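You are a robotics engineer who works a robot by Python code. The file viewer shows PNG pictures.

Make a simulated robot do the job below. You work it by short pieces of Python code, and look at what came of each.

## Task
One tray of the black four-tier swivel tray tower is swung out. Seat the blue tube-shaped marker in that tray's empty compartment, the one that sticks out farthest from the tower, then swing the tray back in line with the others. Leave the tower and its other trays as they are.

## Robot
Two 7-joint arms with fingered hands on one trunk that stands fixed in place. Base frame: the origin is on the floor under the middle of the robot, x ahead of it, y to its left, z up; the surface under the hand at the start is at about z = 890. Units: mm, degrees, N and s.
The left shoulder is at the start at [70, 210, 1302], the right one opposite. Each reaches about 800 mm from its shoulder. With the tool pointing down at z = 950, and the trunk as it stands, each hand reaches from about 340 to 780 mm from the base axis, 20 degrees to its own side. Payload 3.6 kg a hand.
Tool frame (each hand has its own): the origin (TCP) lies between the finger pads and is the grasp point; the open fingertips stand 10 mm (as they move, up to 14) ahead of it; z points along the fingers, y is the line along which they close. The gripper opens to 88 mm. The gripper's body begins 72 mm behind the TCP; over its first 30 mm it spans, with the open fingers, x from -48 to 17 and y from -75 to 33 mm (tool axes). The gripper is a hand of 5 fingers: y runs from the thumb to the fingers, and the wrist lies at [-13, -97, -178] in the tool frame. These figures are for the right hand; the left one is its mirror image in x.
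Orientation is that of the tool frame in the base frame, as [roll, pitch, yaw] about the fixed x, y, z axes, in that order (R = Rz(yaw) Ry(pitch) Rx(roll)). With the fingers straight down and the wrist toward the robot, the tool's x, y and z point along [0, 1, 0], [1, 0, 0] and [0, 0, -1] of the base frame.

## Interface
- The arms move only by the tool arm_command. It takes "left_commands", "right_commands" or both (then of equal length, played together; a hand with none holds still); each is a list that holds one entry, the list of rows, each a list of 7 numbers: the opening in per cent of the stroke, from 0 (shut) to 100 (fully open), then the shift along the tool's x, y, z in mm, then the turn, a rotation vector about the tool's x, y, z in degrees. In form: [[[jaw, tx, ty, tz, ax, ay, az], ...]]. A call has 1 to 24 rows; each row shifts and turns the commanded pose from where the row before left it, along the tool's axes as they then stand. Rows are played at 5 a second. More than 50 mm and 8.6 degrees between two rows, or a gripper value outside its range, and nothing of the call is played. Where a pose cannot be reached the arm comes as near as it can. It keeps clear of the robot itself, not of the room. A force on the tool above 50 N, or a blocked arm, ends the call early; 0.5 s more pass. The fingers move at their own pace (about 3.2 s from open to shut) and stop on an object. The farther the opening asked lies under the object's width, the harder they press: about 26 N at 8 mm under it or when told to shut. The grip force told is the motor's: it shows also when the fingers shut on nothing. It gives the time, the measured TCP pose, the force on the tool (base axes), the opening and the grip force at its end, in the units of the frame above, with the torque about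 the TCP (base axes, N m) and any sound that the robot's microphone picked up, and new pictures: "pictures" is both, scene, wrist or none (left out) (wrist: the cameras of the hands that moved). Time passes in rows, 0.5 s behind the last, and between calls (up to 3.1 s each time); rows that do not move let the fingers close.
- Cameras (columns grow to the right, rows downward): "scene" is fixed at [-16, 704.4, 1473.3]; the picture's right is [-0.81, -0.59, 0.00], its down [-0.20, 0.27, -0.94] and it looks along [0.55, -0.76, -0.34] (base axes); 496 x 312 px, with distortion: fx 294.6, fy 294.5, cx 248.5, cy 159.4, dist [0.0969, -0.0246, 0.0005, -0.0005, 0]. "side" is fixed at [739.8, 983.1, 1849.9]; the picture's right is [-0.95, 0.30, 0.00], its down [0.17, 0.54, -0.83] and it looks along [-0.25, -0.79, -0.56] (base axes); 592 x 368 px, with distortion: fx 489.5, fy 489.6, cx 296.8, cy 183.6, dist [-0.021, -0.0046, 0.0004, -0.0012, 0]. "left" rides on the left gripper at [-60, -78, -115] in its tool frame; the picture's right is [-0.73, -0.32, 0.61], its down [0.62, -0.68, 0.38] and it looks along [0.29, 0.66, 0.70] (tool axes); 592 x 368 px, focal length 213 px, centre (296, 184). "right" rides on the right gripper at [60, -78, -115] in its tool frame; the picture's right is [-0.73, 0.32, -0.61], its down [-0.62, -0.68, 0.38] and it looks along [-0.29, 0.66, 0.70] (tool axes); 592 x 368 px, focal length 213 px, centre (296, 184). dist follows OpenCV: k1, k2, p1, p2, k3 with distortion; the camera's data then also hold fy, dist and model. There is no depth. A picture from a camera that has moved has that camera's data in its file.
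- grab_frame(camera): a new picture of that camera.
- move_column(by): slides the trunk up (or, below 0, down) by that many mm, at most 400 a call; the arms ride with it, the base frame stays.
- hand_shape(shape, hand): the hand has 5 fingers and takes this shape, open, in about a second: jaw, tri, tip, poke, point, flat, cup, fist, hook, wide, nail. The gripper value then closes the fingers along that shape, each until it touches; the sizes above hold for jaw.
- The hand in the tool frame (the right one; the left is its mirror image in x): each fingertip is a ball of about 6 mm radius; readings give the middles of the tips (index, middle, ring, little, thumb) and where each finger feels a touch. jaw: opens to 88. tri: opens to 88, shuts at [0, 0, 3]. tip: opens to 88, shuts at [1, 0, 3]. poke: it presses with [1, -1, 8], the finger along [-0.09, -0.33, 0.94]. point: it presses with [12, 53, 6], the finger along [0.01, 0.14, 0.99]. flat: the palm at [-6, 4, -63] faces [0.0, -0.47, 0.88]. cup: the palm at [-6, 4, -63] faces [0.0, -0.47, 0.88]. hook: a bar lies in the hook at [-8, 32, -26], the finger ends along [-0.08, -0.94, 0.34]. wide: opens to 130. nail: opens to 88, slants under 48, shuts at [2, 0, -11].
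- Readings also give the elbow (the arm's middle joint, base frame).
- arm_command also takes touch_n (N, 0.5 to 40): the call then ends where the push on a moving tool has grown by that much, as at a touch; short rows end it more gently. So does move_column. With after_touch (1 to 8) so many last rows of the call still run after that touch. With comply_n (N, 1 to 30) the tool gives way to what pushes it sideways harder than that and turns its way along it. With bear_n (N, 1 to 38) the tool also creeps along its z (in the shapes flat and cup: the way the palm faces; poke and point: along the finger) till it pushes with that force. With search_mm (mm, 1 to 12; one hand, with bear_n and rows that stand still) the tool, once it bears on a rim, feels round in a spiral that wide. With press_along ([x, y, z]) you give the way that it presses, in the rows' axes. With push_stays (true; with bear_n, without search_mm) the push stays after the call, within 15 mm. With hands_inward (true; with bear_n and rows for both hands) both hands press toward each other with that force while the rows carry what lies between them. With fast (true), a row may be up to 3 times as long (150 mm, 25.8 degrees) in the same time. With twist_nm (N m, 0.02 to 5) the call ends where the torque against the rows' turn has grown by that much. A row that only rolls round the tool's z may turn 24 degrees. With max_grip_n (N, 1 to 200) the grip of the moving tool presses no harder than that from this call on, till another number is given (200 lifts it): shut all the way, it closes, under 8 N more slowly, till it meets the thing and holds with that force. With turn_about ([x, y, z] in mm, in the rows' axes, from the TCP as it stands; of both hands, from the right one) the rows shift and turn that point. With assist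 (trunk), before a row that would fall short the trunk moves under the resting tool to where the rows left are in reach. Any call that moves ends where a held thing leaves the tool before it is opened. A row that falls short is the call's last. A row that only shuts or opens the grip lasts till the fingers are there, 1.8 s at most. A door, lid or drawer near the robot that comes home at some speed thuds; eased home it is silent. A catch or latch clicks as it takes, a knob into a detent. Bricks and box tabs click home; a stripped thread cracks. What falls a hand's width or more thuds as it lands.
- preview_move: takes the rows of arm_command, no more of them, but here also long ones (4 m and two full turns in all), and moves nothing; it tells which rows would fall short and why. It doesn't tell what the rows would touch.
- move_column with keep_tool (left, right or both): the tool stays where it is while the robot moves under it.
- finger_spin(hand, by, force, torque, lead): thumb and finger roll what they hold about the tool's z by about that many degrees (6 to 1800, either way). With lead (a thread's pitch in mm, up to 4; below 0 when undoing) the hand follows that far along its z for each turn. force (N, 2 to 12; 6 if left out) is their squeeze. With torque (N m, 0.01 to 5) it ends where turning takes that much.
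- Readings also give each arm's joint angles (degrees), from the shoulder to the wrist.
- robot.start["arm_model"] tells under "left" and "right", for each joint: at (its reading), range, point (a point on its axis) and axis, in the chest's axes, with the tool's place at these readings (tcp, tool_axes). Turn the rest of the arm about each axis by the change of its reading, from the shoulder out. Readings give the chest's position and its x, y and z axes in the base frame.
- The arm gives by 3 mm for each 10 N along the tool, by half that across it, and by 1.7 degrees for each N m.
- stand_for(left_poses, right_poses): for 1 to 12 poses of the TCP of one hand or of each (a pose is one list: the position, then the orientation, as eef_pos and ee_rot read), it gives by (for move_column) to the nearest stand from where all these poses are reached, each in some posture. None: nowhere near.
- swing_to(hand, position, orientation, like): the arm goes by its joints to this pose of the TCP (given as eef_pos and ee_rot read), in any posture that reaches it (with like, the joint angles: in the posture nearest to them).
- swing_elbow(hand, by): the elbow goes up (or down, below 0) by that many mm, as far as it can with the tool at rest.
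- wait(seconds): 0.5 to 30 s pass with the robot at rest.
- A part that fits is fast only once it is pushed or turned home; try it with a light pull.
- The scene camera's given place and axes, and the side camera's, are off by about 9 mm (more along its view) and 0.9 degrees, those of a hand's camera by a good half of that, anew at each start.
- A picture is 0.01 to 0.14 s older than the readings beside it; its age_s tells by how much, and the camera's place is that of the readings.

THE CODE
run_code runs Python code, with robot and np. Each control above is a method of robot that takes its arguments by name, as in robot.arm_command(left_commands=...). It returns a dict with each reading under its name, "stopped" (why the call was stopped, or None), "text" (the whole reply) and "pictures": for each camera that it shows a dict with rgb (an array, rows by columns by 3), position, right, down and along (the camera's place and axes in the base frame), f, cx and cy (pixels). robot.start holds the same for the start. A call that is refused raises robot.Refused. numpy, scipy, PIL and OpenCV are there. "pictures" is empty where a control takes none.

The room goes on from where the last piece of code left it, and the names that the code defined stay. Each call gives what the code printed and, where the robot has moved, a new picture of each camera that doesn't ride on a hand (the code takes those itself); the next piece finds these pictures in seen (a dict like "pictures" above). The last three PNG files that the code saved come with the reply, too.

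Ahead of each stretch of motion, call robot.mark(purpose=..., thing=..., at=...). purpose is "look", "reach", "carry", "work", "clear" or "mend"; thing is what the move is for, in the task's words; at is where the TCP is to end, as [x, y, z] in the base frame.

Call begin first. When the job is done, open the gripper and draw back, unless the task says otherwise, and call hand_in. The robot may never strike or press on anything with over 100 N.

Request:
begin()

```text
The code runs in /workdir/runs/start0.
t: 0.0
left_eef_pos: [426.6, 235.2, 1404.1]
left_ee_rot: [180.0, 0.2, 90.1]
left_ft_force: [0.5, 0.4, -0.2]
left_moment: [-0.01, 0.03, 0.0]
left_width: 87.8
left_grasp_force: 0.0
left_shape: jaw
left_fingertips: [[-5.1, 49.2, 2.1], [9.5, 50.2, 2.9], [23.1, 50.0, 1.3], [36.5, 48.2, -15.8], [0.3, -50.2, 0.4]]
left_joint angles: [-2.1, 132.2, 36.7, 113.9, 116.1, -68.9, 45.7]
left_elbow: [101.1, 427.3, 1516.1]
right_eef_pos: [556.7, -120.6, 1479.4]
right_ee_rot: [-179.9, 0.0, 89.9]
right_ft_force: [0.1, -0.2, 0.1]
right_moment: [0.02, 0.01, 0.0]
right_width: 87.7
right_grasp_force: 0.1
right_shape: jaw
right_fingertips: [[5.1, 49.0, 1.5], [-9.4, 50.1, 3.0], [-23.4, 49.6, 0.1], [-36.1, 48.3, -16.6], [0.1, -50.2, 1.8]]
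right_joint angles: [146.3, 22.6, -116.0, 69.7, -66.7, 79.9, -139.1]
right_elbow: [243.5, -304.0, 1539.2]
trunk travel left (down, up): [-838.0, 102.0]
chest position: [3.2, 0.8, 1310.2]
chest axes: [[1.0, 0.0, -0.0022], [0.0, 1.0, -0.0006], [0.0022, 0.0006, 1.0]]
at 0 s; pictures: scene, side
```

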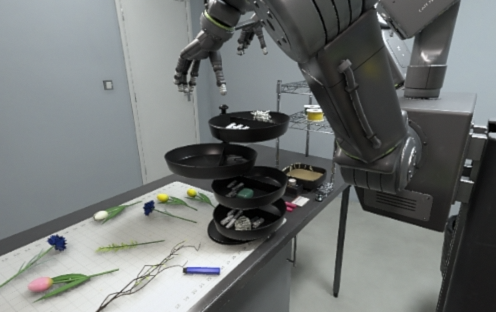

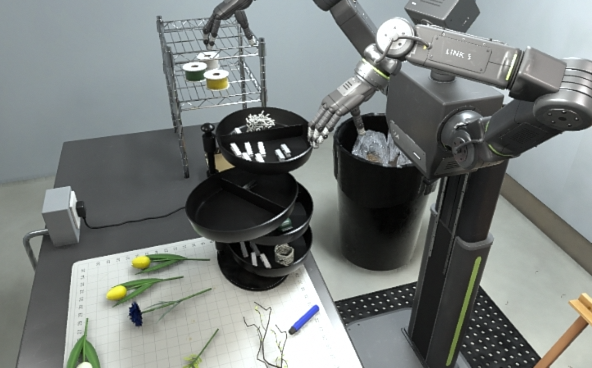

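```python
from PIL import Image
import cv2, json
print(robot.start.keys())
P={}
for c in ['scene','side','left','right']:
    r=robot.grab_frame(camera=c)
    p=r['pictures'][c]
    P[c]=p
    print(c,{k:(v if k!='rgb' else v.shape) for k,v in p.items()})
def up(p,name,s=3,box=None):
    im=Image.fromarray(np.asarray(p['rgb']).astype(np.uint8))
    if box: im=im.crop(box)
    im=im.resize((im.width*s,im.height*s),Image.LANCZOS); im.save(name)
up(P['scene'],'scene.png',3); up(P['side'],'side.png',3); up(P['left'],'left.png',3)
print(robot.start['arm_model'])
```

```text
dict_keys(['stopped', 'text', 't', 'left_eef_pos', 'left_ee_rot', 'left_ft_force', 'left_moment', 'left_width', 'left_grasp_force', 'left_shape', 'left_fingertips', 'left_joint angles', 'left_elbow', 'right_eef_pos', 'right_ee_rot', 'right_ft_force', 'right_moment', 'right_width', 'right_grasp_force', 'right_shape', 'right_fingertips', 'right_joint angles', 'right_elbow', 'trunk travel left (down, up)', 'chest position', 'chest axes', 'pictures', 'arm_model'])
scene {'position': array([ -16. ,  704.4, 1473.3]), 'right': array([-0.8094, -0.5872,  0.    ]), 'down': array([-0.1988,  0.274 , -0.941 ]), 'along': array([ 0.5526, -0.7616, -0.3385]), 'f': 294.6, 'cx': 248.5, 'cy': 159.4, 'fy': 294.5, 'dist': array([ 0.0969, -0.0246,  0.0005, -0.0005,  0.    ]), 'model': 'radial', 'age_s': 0.09, 'rgb': (312, 496, 3)}
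side {'position': array([ 739.8,  983.1, 1849.9]), 'right': array([-0.9547,  0.2976,  0.    ]), 'down': array([ 0.1668,  0.5352, -0.8281]), 'along': array([-0.2464, -0.7906, -0.5606]), 'f': 489.5, 'cx': 296.8, 'cy': 183.6, 'fy': 489.6, 'dist': array([-0.021 , -0.0046,  0.0004, -0.0012,  0.    ]), 'model': 'radial', 'age_s': 0.098, 'rgb': (368, 592, 3)}
left {'position': array([ 348.2,  175.3, 1516.6]), 'right': array([-0.3223, -0.7269, -0.6064]), 'down': array([-0.6824,  0.6223, -0.3835]), 'along': array([ 0.6561,  0.2902, -0.6966]), 'f': 212.6, 'cx': 296.0, 'cy': 184.0, 'age_s': 0.039, 'rgb': (368, 592, 3)}
right {'position': array([ 478.3,  -61.9, 1595.8]), 'right': array([ 0.3248, -0.7257,  0.6066]), 'down': array([-0.6808, -0.6245, -0.3828]), 'along': array([ 0.6565, -0.2886, -0.6968]), 'f': 212.6, 'cx': 296.0, 'cy': 184.0, 'age_s': 0.039, 'rgb': (368, 592, 3)}
{'left': {'at': [-2.05, 132.16, 36.73, 113.87, 116.11, -68.94, 45.66], 'range': [[-66.0, 170.0], [-23.0, 147.0], [-147.0, 147.0], [2.0, 144.0], [-164.0, 164.0], [-81.0, 81.0], [-172.0, 172.0]], 'point': [[67.2, 141.6, -8.6], [67.2, 209.6, -8.6], [69.3, 277.8, 53.2], [97.9, 425.2, 209.4], [176.7, 378.0, 242.3], [322.7, 245.9, 263.9], [356.0, 245.9, 220.1]], 'axis': [[0.0, -1.0, -0.0006], [0.9994, 0.0, -0.0336], [-0.0226, -0.7409, -0.6712], [0.5777, 0.5383, -0.6136], [-0.737, 0.6671, -0.1087], [-0.5692, -0.6994, -0.4323], [-0.6049, 0.0002, 0.7963]], 'slides': [False, False, False, False, False, False, False], 'tcp': [420.3, 233.2, 86.4], 'tool_axes': [[-0.0004, 1.0, -0.0005], [1.0, 0.0004, 0.0039], [0.0039, -0.0005, -1.0]]}, 'right': {'at': [146.28, 22.64, -115.97, 69.71, -66.68, 79.88, -139.12], 'range': [[-66.0, 170.0], [-23.0, 147.0], [-147.0, 147.0], [2.0, 144.0], [-164.0, 164.0], [-81.0, 81.0], [-172.0, 172.0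]], 'point': [[67.2, -143.1, -8.8], [67.2, -211.0, -8.8], [114.2, -246.5, 61.9], [240.0, -305.1, 228.3], [313.5, -263.9, 277.7], [451.9, -136.3, 339.1], [485.1, -136.2, 295.3]], 'axis': [[0.0, -1.0, -0.0006], [0.833, 0.0003, -0.5533], [0.5106, -0.3854, 0.7686], [-0.6556, 0.4037, 0.6381], [0.6988, 0.6446, 0.3102], [-0.5222, 0.756, -0.3946], [0.6041, 0.0013, -0.7969]], 'slides': [False, False, False, False, False, False, False], 'tcp': [549.2, -123.4, 161.6], 'tool_axes': [[-0.0008, 1.0, 0.001], [1.0, 0.0008, 0.0028], [0.0028, 0.0011, -1.0]]}}
at 0 s; pictures: scene.png, side.png, left.png
```

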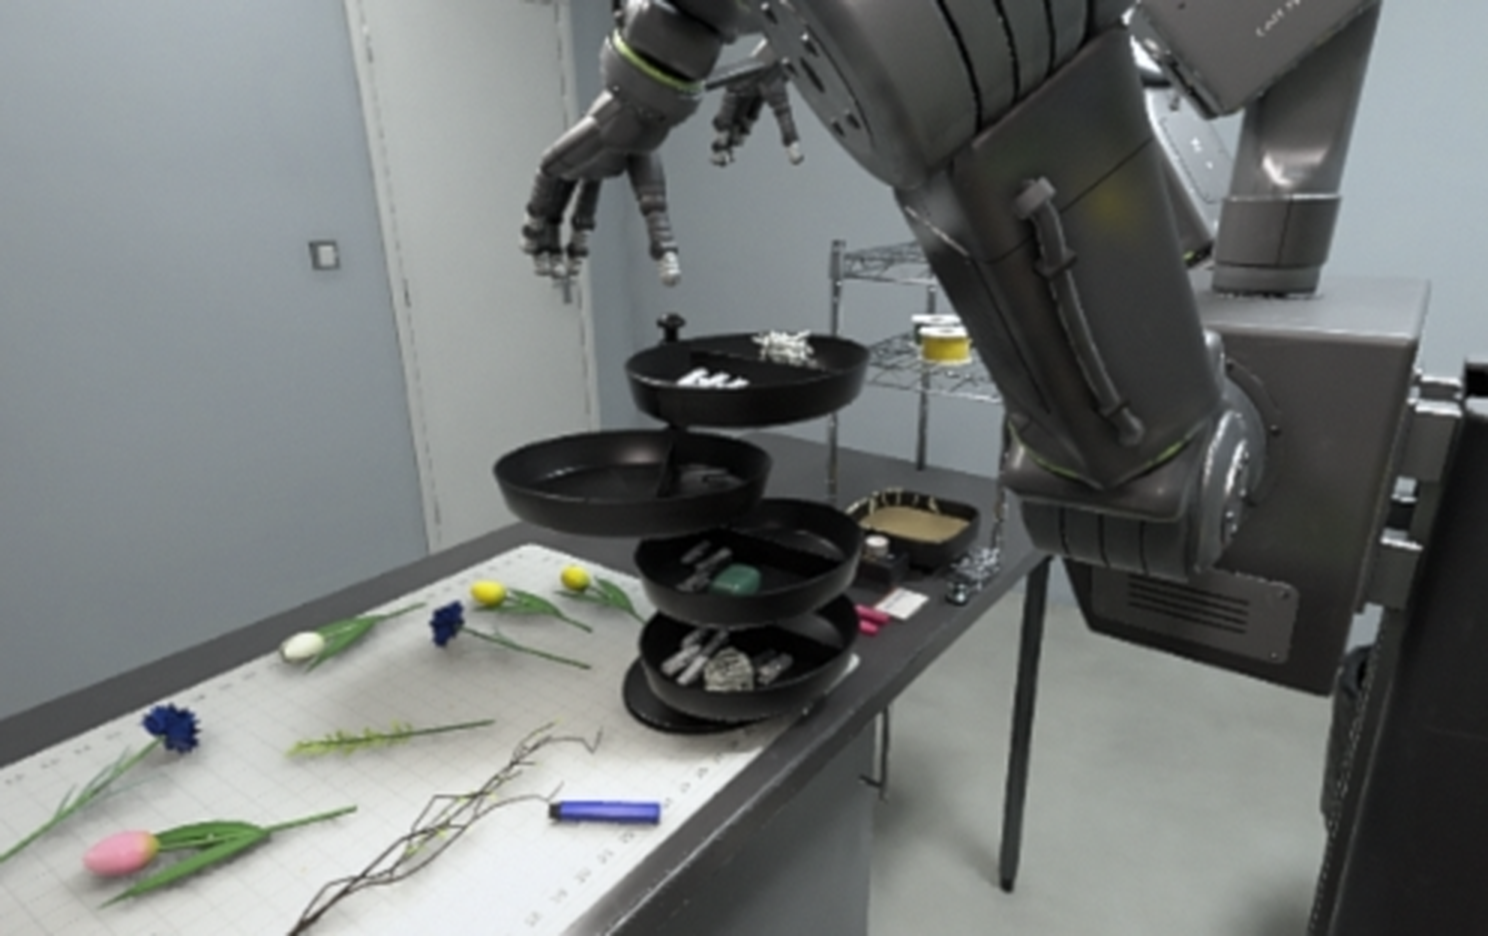

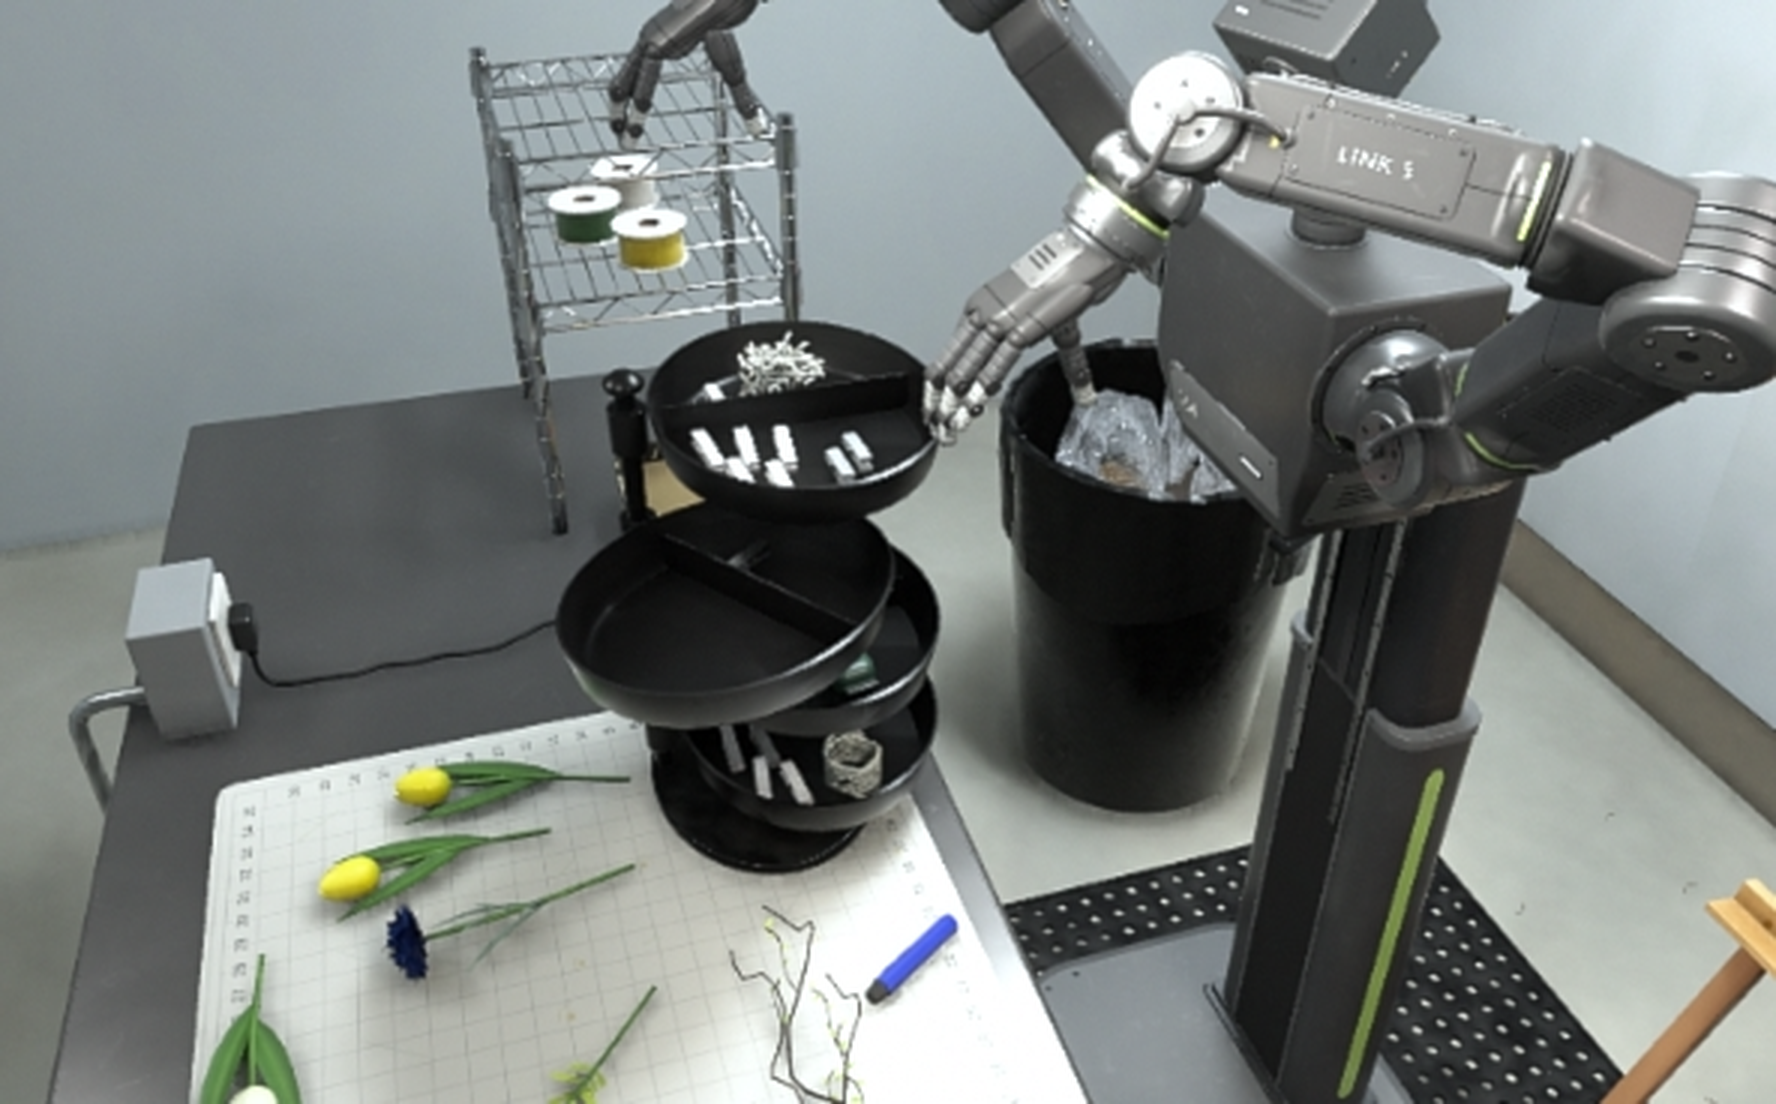

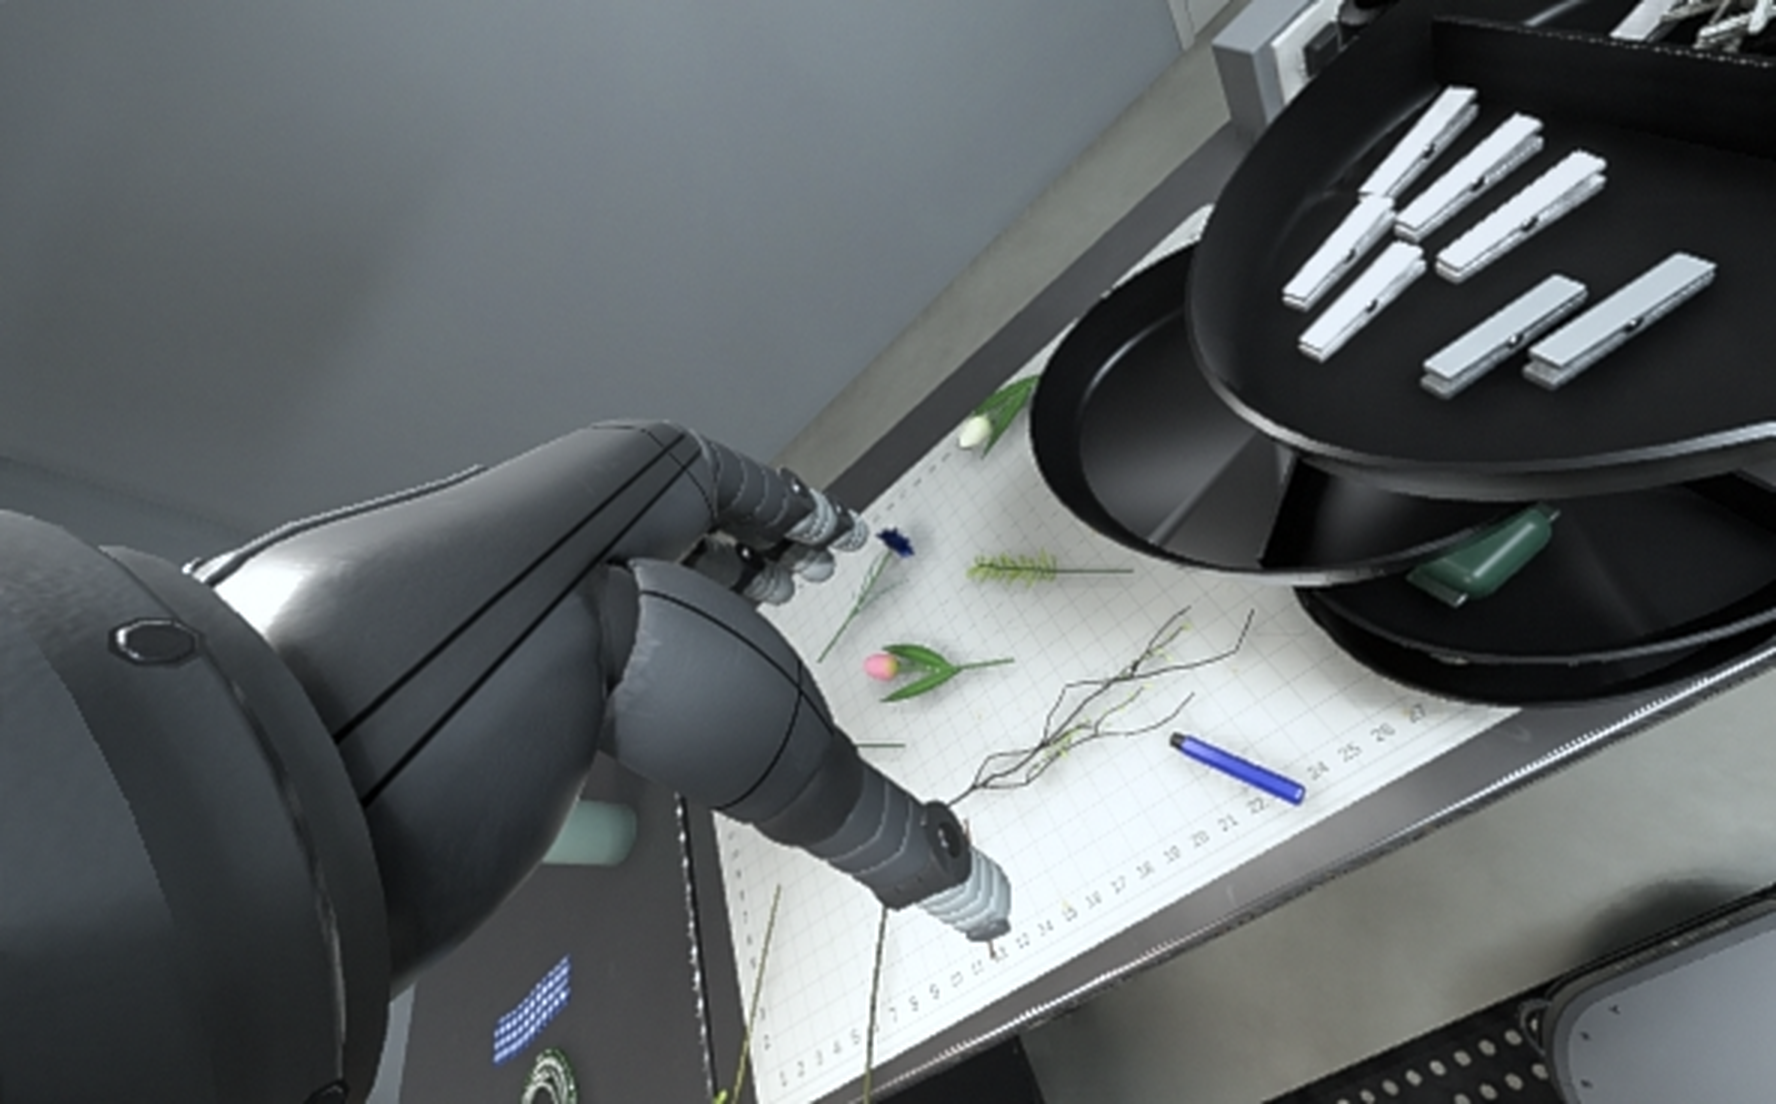

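```python
def upg(p,name,s=3,box=None,g=0.55,grid=None):
    a=np.asarray(p['rgb']).astype(np.float32)/255
    a=(a**g*255).astype(np.uint8)
    im=Image.fromarray(a)
    if box: im=im.crop(box)
    im=im.resize((im.width*s,im.height*s),Image.BICUBIC)
    if grid:
        from PIL import ImageDraw
        d=ImageDraw.Draw(im); x0,y0=(box[0],box[1]) if box else (0,0)
        for x in range((x0//grid+1)*grid, x0+im.width//s, grid):
            d.line([((x-x0+.5)*s,0),((x-x0+.5)*s,8)],fill=(255,0,0)); d.text(((x-x0+.5)*s+2,8),str(x),fill=(255,0,0))
        for y in range((y0//grid+1)*grid, y0+im.height//s, grid):
            d.line([(0,(y-y0+.5)*s),(8,(y-y0+.5)*s)],fill=(255,0,0)); d.text((10,(y-y0+.5)*s-4),str(y),fill=(255,0,0))
    im.save(name); return im
upg(P['right'],'right.png',3,g=0.7)
upg(P['side'],'sidec.png',7,(170,95,330,300),grid=10)
upg(P['scene'],'scenec.png',8,(155,95,300,255),grid=10)
```

```text
at 0 s; pictures: right.png, sidec.png, scenec.png
```

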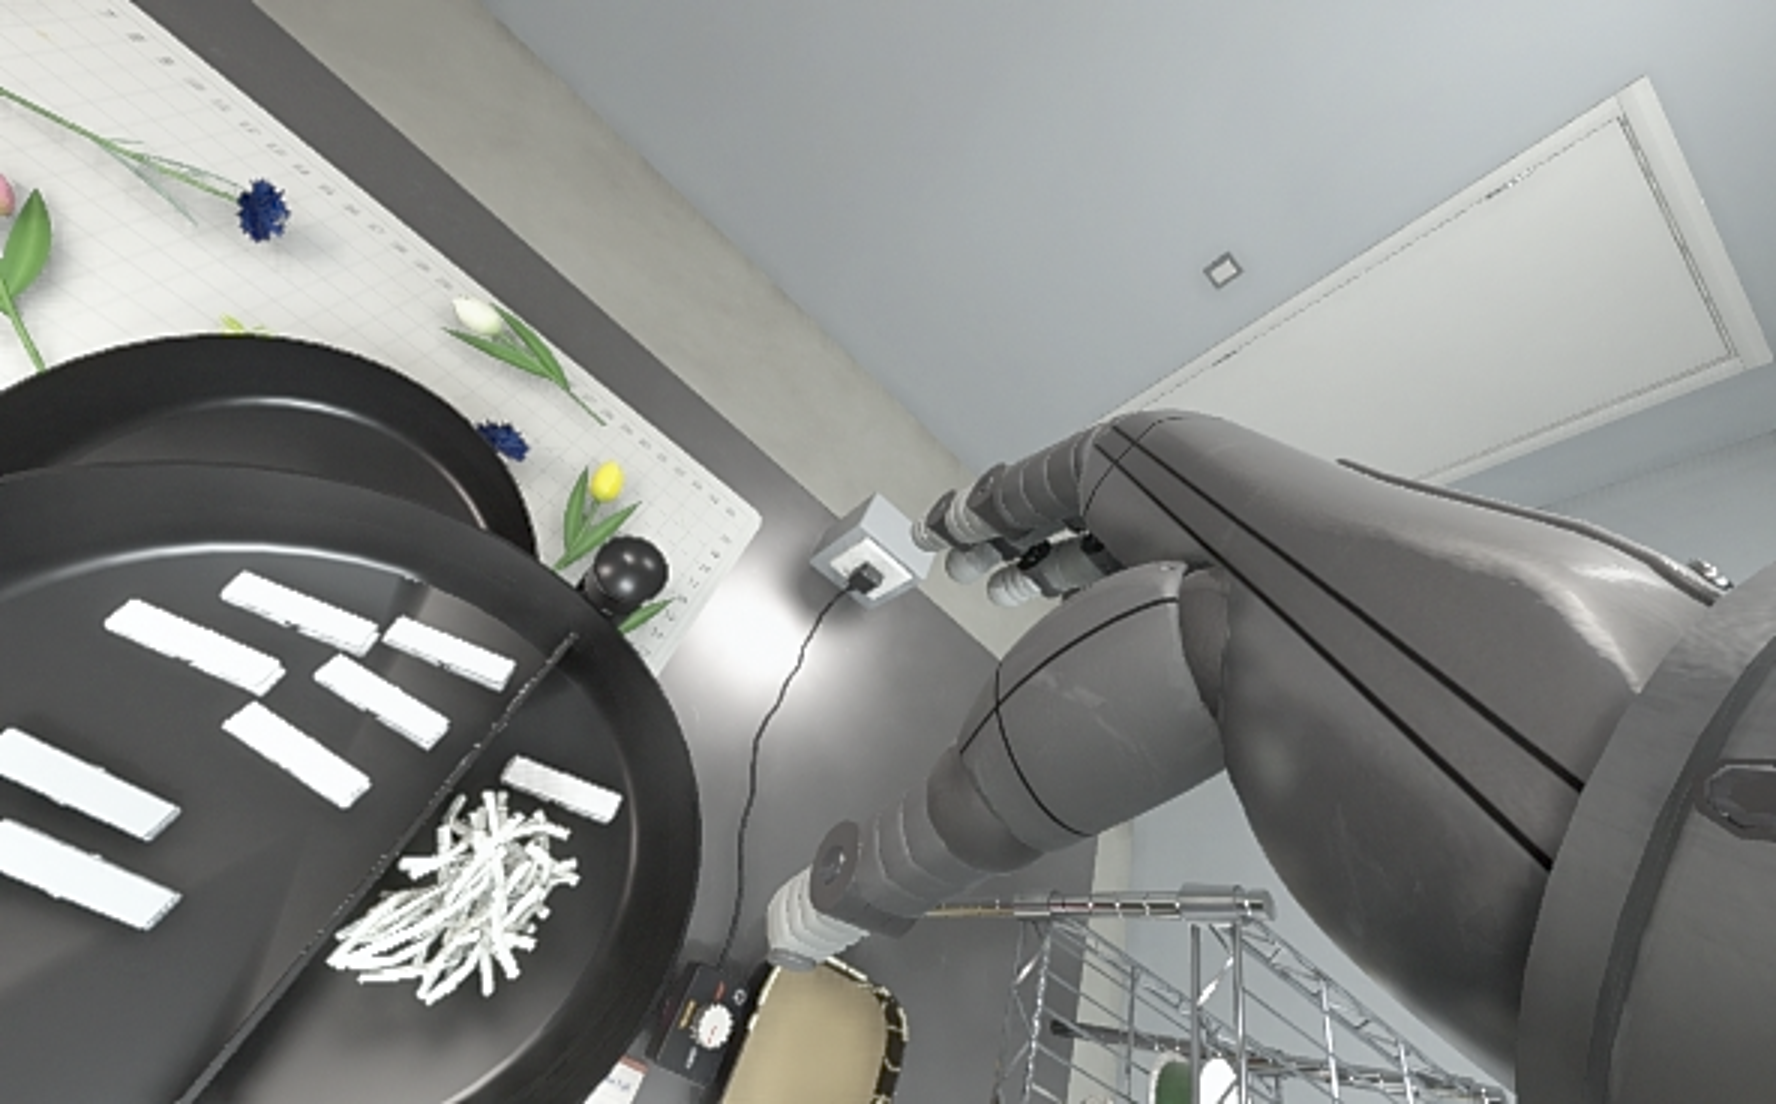

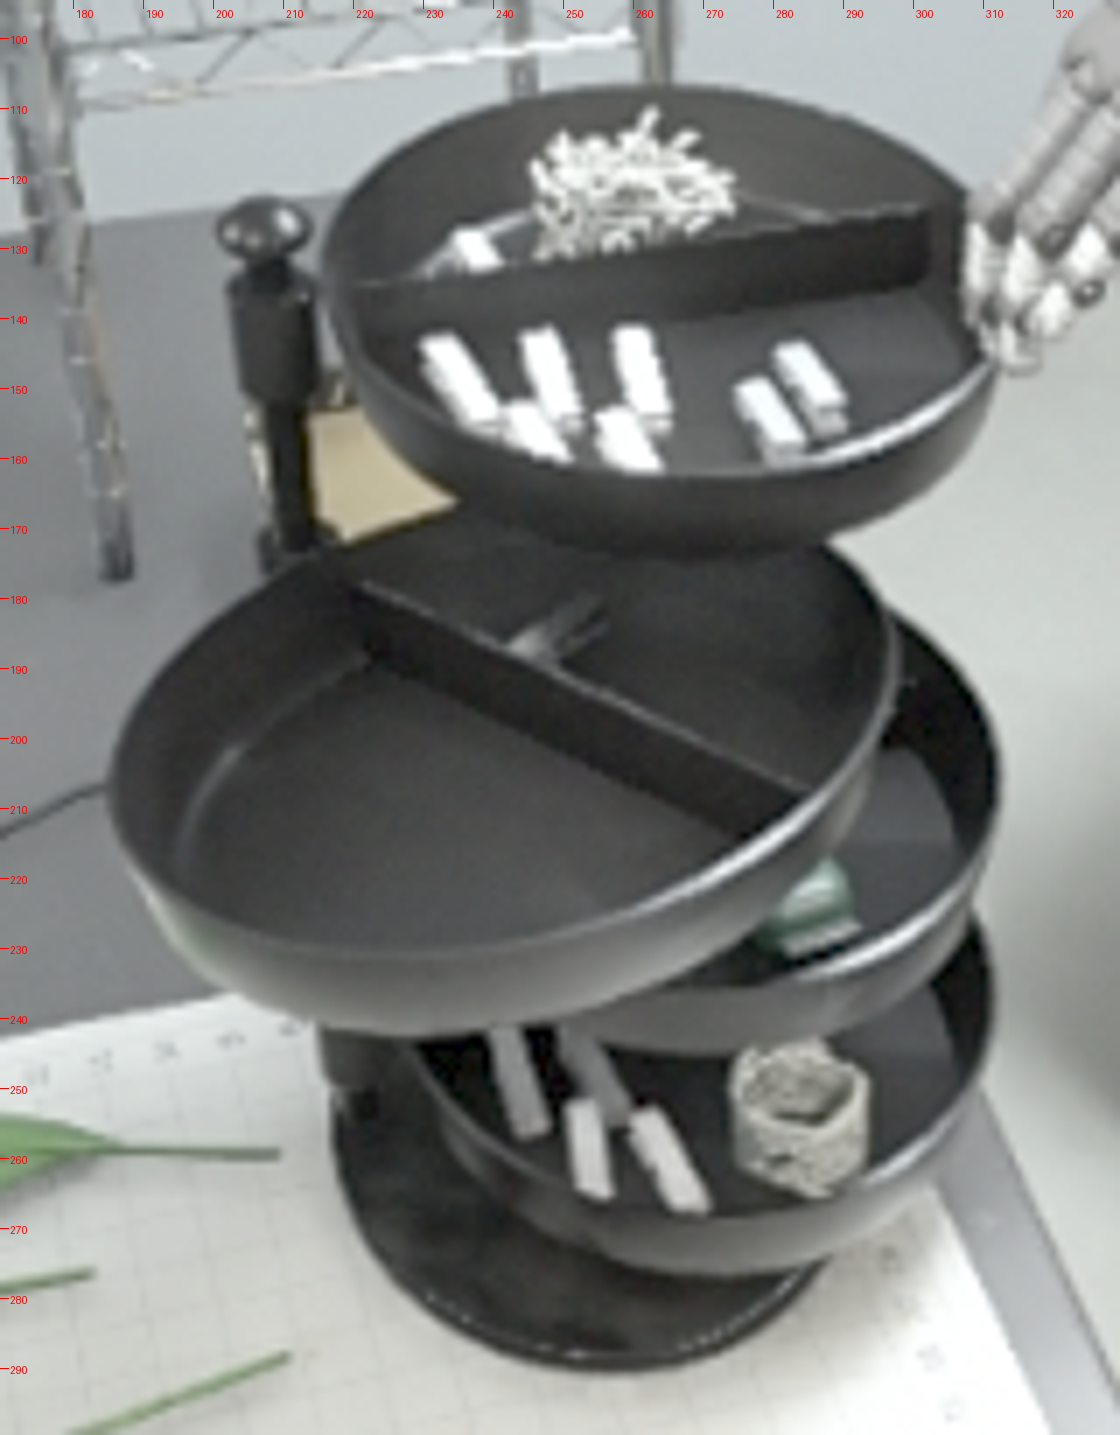

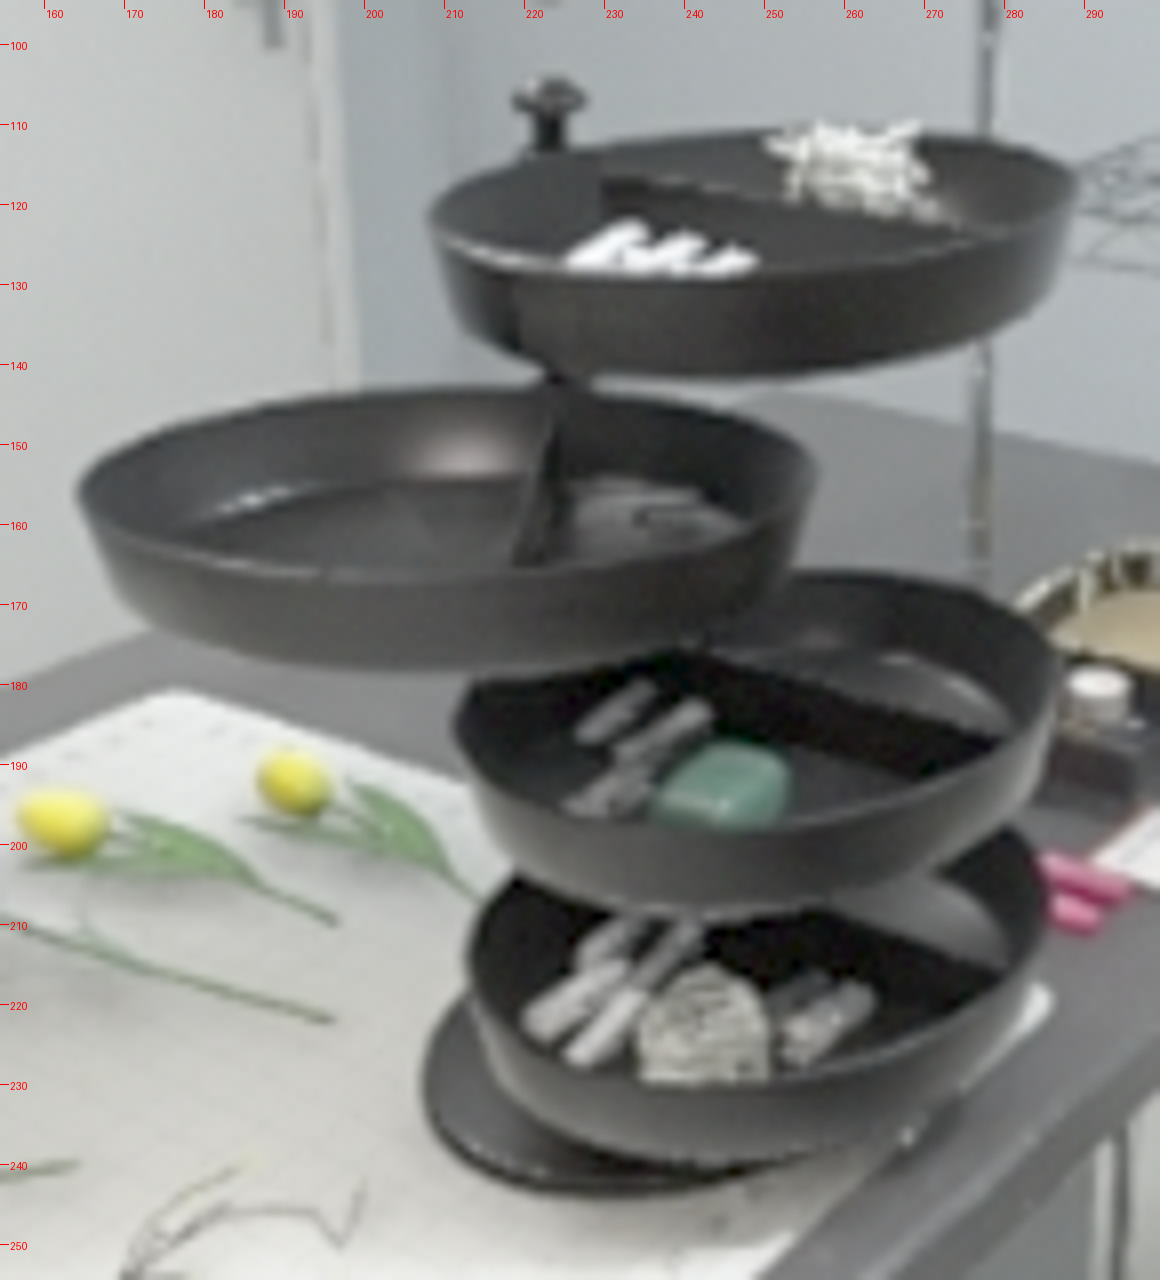

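```python
from scipy.optimize import least_squares
from scipy.spatial.transform import Rotation as Rot
def Kd(p):
    K=np.array([[p['f'],0,p['cx']],[0,p.get('fy',p['f']),p['cy']],[0,0,1.]]); d=np.array(p.get('dist',np.zeros(5)),float); return K,d
def Rc(p): return np.array([p['right'],p['down'],p['along']],float)
def ray(p,uv):
    K,d=Kd(p); n=cv2.undistortPoints(np.array([[uv]],float),K,d)[0,0]
    v=Rc(p).T@np.array([n[0],n[1],1]); return np.array(p['position'],float),v/np.linalg.norm(v)
def proj(p,X):
    X=np.atleast_2d(np.array(X,float)); K,d=Kd(p)
    c=(X-np.array(p['position']))@Rc(p).T
    x=c[:,0]/c[:,2];y=c[:,1]/c[:,2];r2=x*x+y*y
    k=1+d[0]*r2+d[1]*r2*r2
    xd=x*k+2*d[2]*x*y+d[3]*(r2+2*x*x); yd=y*k+d[2]*(r2+2*y*y)+2*d[3]*x*y
    o=np.c_[K[0,0]*xd+K[0,2],K[1,1]*yd+K[1,2]]
    o[c[:,2]<5]=np.nan
    return o
def onz(p,uv,z):
    o,v=ray(p,uv); return o+v*(z-o[2])/v[2]
def tri(obs):
    A=np.zeros((3,3));b=np.zeros(3);rs=[ray(p,uv) for p,uv in obs]
    for o,v in rs:
        M=np.eye(3)-np.outer(v,v);A+=M;b+=M@o
    X=np.linalg.solve(A,b)
    return X.round(1),[round(float(np.linalg.norm(np.cross(X-o,v))),1) for o,v in rs]
sd=lambda X,Y:(170+X/7,95+Y/7); sc=lambda X,Y:(155+X/8,95+Y/8); t3=lambda X,Y:(X/3,Y/3)
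pts={
'knob':{'side':sd(263,230),'scene':sc(549,98),'right':t3(631,570)},
'mk_black':{'side':t3(872,998),'scene':t3(550,811),'left':t3(1173,739)},
'mk_blue':{'side':t3(952,921),'scene':t3(660,813),'left':t3(1301,795)},
'tulipY1':{'side':t3(422,787),'scene':t3(575,578)},
'tulipY2':{'side':t3(350,878),'scene':t3(488,593),'right':t3(607,481)},
'corn1':{'side':t3(406,943),'scene':t3(447,622),'right':t3(503,440)},
'tulipW':{'scene':t3(302,646),'left':t3(974,431),'right':t3(478,316)},
'corn2':{'scene':t3(172,727),'left':t3(897,542),'right':t3(263,210)},
'pink':{'scene':t3(120,853),'left':t3(881,666)},
'stemA':{'scene':t3(494,722),'left':t3(1132,570),'side':t3(655,987)},
'stemP':{'scene':t3(356,808),'left':t3(1013,660)},
'divtop_post':{'side':sd(352,287),'scene':sc(603,178),'right':t3(575,636),'left':t3(1432,19)},
'twig1':{'side':t3(764,906),'left':t3(1252,610),'scene':t3(601,729)},
'twig2':{'side':t3(827,975),'left':t3(1193,693),'scene':t3(561,785)},
'matcorner':{'side':t3(217,787),'right':t3(762,519),'scene':t3(531,542)},
}
for k,o in pts.items(): print(k,tri([(P[c],uv) for c,uv in o.items()]))
def tips(r,h):
    R=Rot.from_euler('xyz',r[h+'_ee_rot'],degrees=True).as_matrix()
    return np.array(r[h+'_eef_pos'])+np.array(r[h+'_fingertips'])@R.T
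for h in ['left','right']:
    T=tips(robot.start,h)
    for c in ['scene','side',h]: print(h,c,(proj(P[c],T)*3).round(0).tolist())
```

```text
knob (array([ 636.5,  -63.4, 1304.5]), [6.5, 8.3, 3.9])
mk_black (array([526.3, 258.5, 906.9]), [5.9, 5.3, 1.9])
mk_blue (array([441.3, 203.1, 908. ]), [5.4, 5.3, 0.8])
tulipY1 (array([855.2, -86. , 913.2]), [6.6, 6.6])
tulipY2 (array([918. ,  13.2, 912.6]), [8.2, 7.7, 2.4])
corn1 (array([871.9, 112.6, 926.2]), [7.3, 6.1, 3.1])
tulipW (array([988.7, 237.7, 907.6]), [0.8, 1.6, 1.7])
corn2 (array([912.9, 406.2, 923.2]), [1.1, 2.2, 1.0])
pink (array([779.1, 503.4, 910.6]), [1.3, 1.3])
stemA (array([687.1, 193.6, 900.8]), [5.6, 2.3, 7.3])
stemP (array([686.3, 354.7, 895. ]), [1.0, 1.0])
divtop_post (array([ 607.8,  -61.9, 1274.6]), [10.0, 7.9, 6.0, 5.3])
twig1 (array([584.7, 135.4, 899.9]), [7.1, 1.9, 5.9])
twig2 (array([552.7, 221. , 899.3]), [6.8, 2.1, 5.9])
matcorner (array([1037.9, -163. ,  893.1]), [8.9, 5.0, 5.5])
left scene [[583.0, 260.0], [568.0, 263.0], [553.0, 263.0], [538.0, 239.0], [683.0, 269.0]]
left side [[935.0, 428.0], [942.0, 441.0], [949.0, 449.0], [960.0, 435.0], [1086.0, 407.0]]
left left [[847.0, 520.0], [812.0, 551.0], [777.0, 578.0], [701.0, 591.0], [975.0, 894.0]]
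right scene [[725.0, 152.0], [733.0, 154.0], [741.0, 151.0], [748.0, 134.0], [805.0, 152.0]]
right side [[628.0, 152.0], [623.0, 148.0], [621.0, 138.0], [618.0, 112.0], [754.0, 137.0]]
right right [[919.0, 524.0], [952.0, 555.0], [991.0, 582.0], [1063.0, 592.0], [779.0, 891.0]]
at 0 s; pictures: none, as the robot has not moved
```

```python
from PIL import ImageDraw
def view(p,name,s,box=None,g=0.7,pts=None,lines=None,grid=10):
    if box is None: box=(0,0,p['rgb'].shape[1],p['rgb'].shape[0]); grid=50
    im=upg(p,'_t.jpg',s,box,g,grid); d=ImageDraw.Draw(im)
    if pts is not None:
        for u in proj(p,pts):
            if np.isnan(u).any(): continue
            x,y=(u[0]-box[0])*s,(u[1]-box[1])*s; d.ellipse([x-3,y-3,x+3,y+3],outline=(255,0,0))
    if lines is not None:
        for L in lines:
            U=(proj(p,L)-box[:2])*s
            for a,b in zip(U[:-1],U[1:]):
                if np.isnan(a).any() or np.isnan(b).any() or abs(a).max()>1e4 or abs(b).max()>1e4: continue
                d.line([tuple(a),tuple(b)],fill=(0,255,0))
    if name: im.save(name)
    return im
def hcat(ims,name):
    W=sum(i.width for i in ims);H=max(i.height for i in ims);o=Image.new('RGB',(W,H));x=0
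    for i in ims:o.paste(i,(x,0));x+=i.width
    o.save(name)
def avg(c,n=8):
    ps=[robot.grab_frame(camera=c)['pictures'][c] for i in range(n)]
    p=dict(ps[-1]); p['rgb']=np.mean([q['rgb'] for q in ps],0); return p
for c in P: P[c]=avg(c)
TL=tips(robot.start,'left');TR=tips(robot.start,'right');TT=np.r_[TL,TR]
view(P['scene'],'a.png',12,(165,20,280,105),pts=TT)
hcat([view(P['side'],None,11,(195,0,265,60),pts=TT),view(P['side'],None,11,(300,100,375,160),pts=TT)],'b.png')
hcat([view(P['left'],None,6,(220,140,350,330),pts=TT),view(P['right'],None,6,(245,140,375,330),pts=TT)],'c.png')
```

```text
at 0 s; pictures: a.png, b.png, c.png
```

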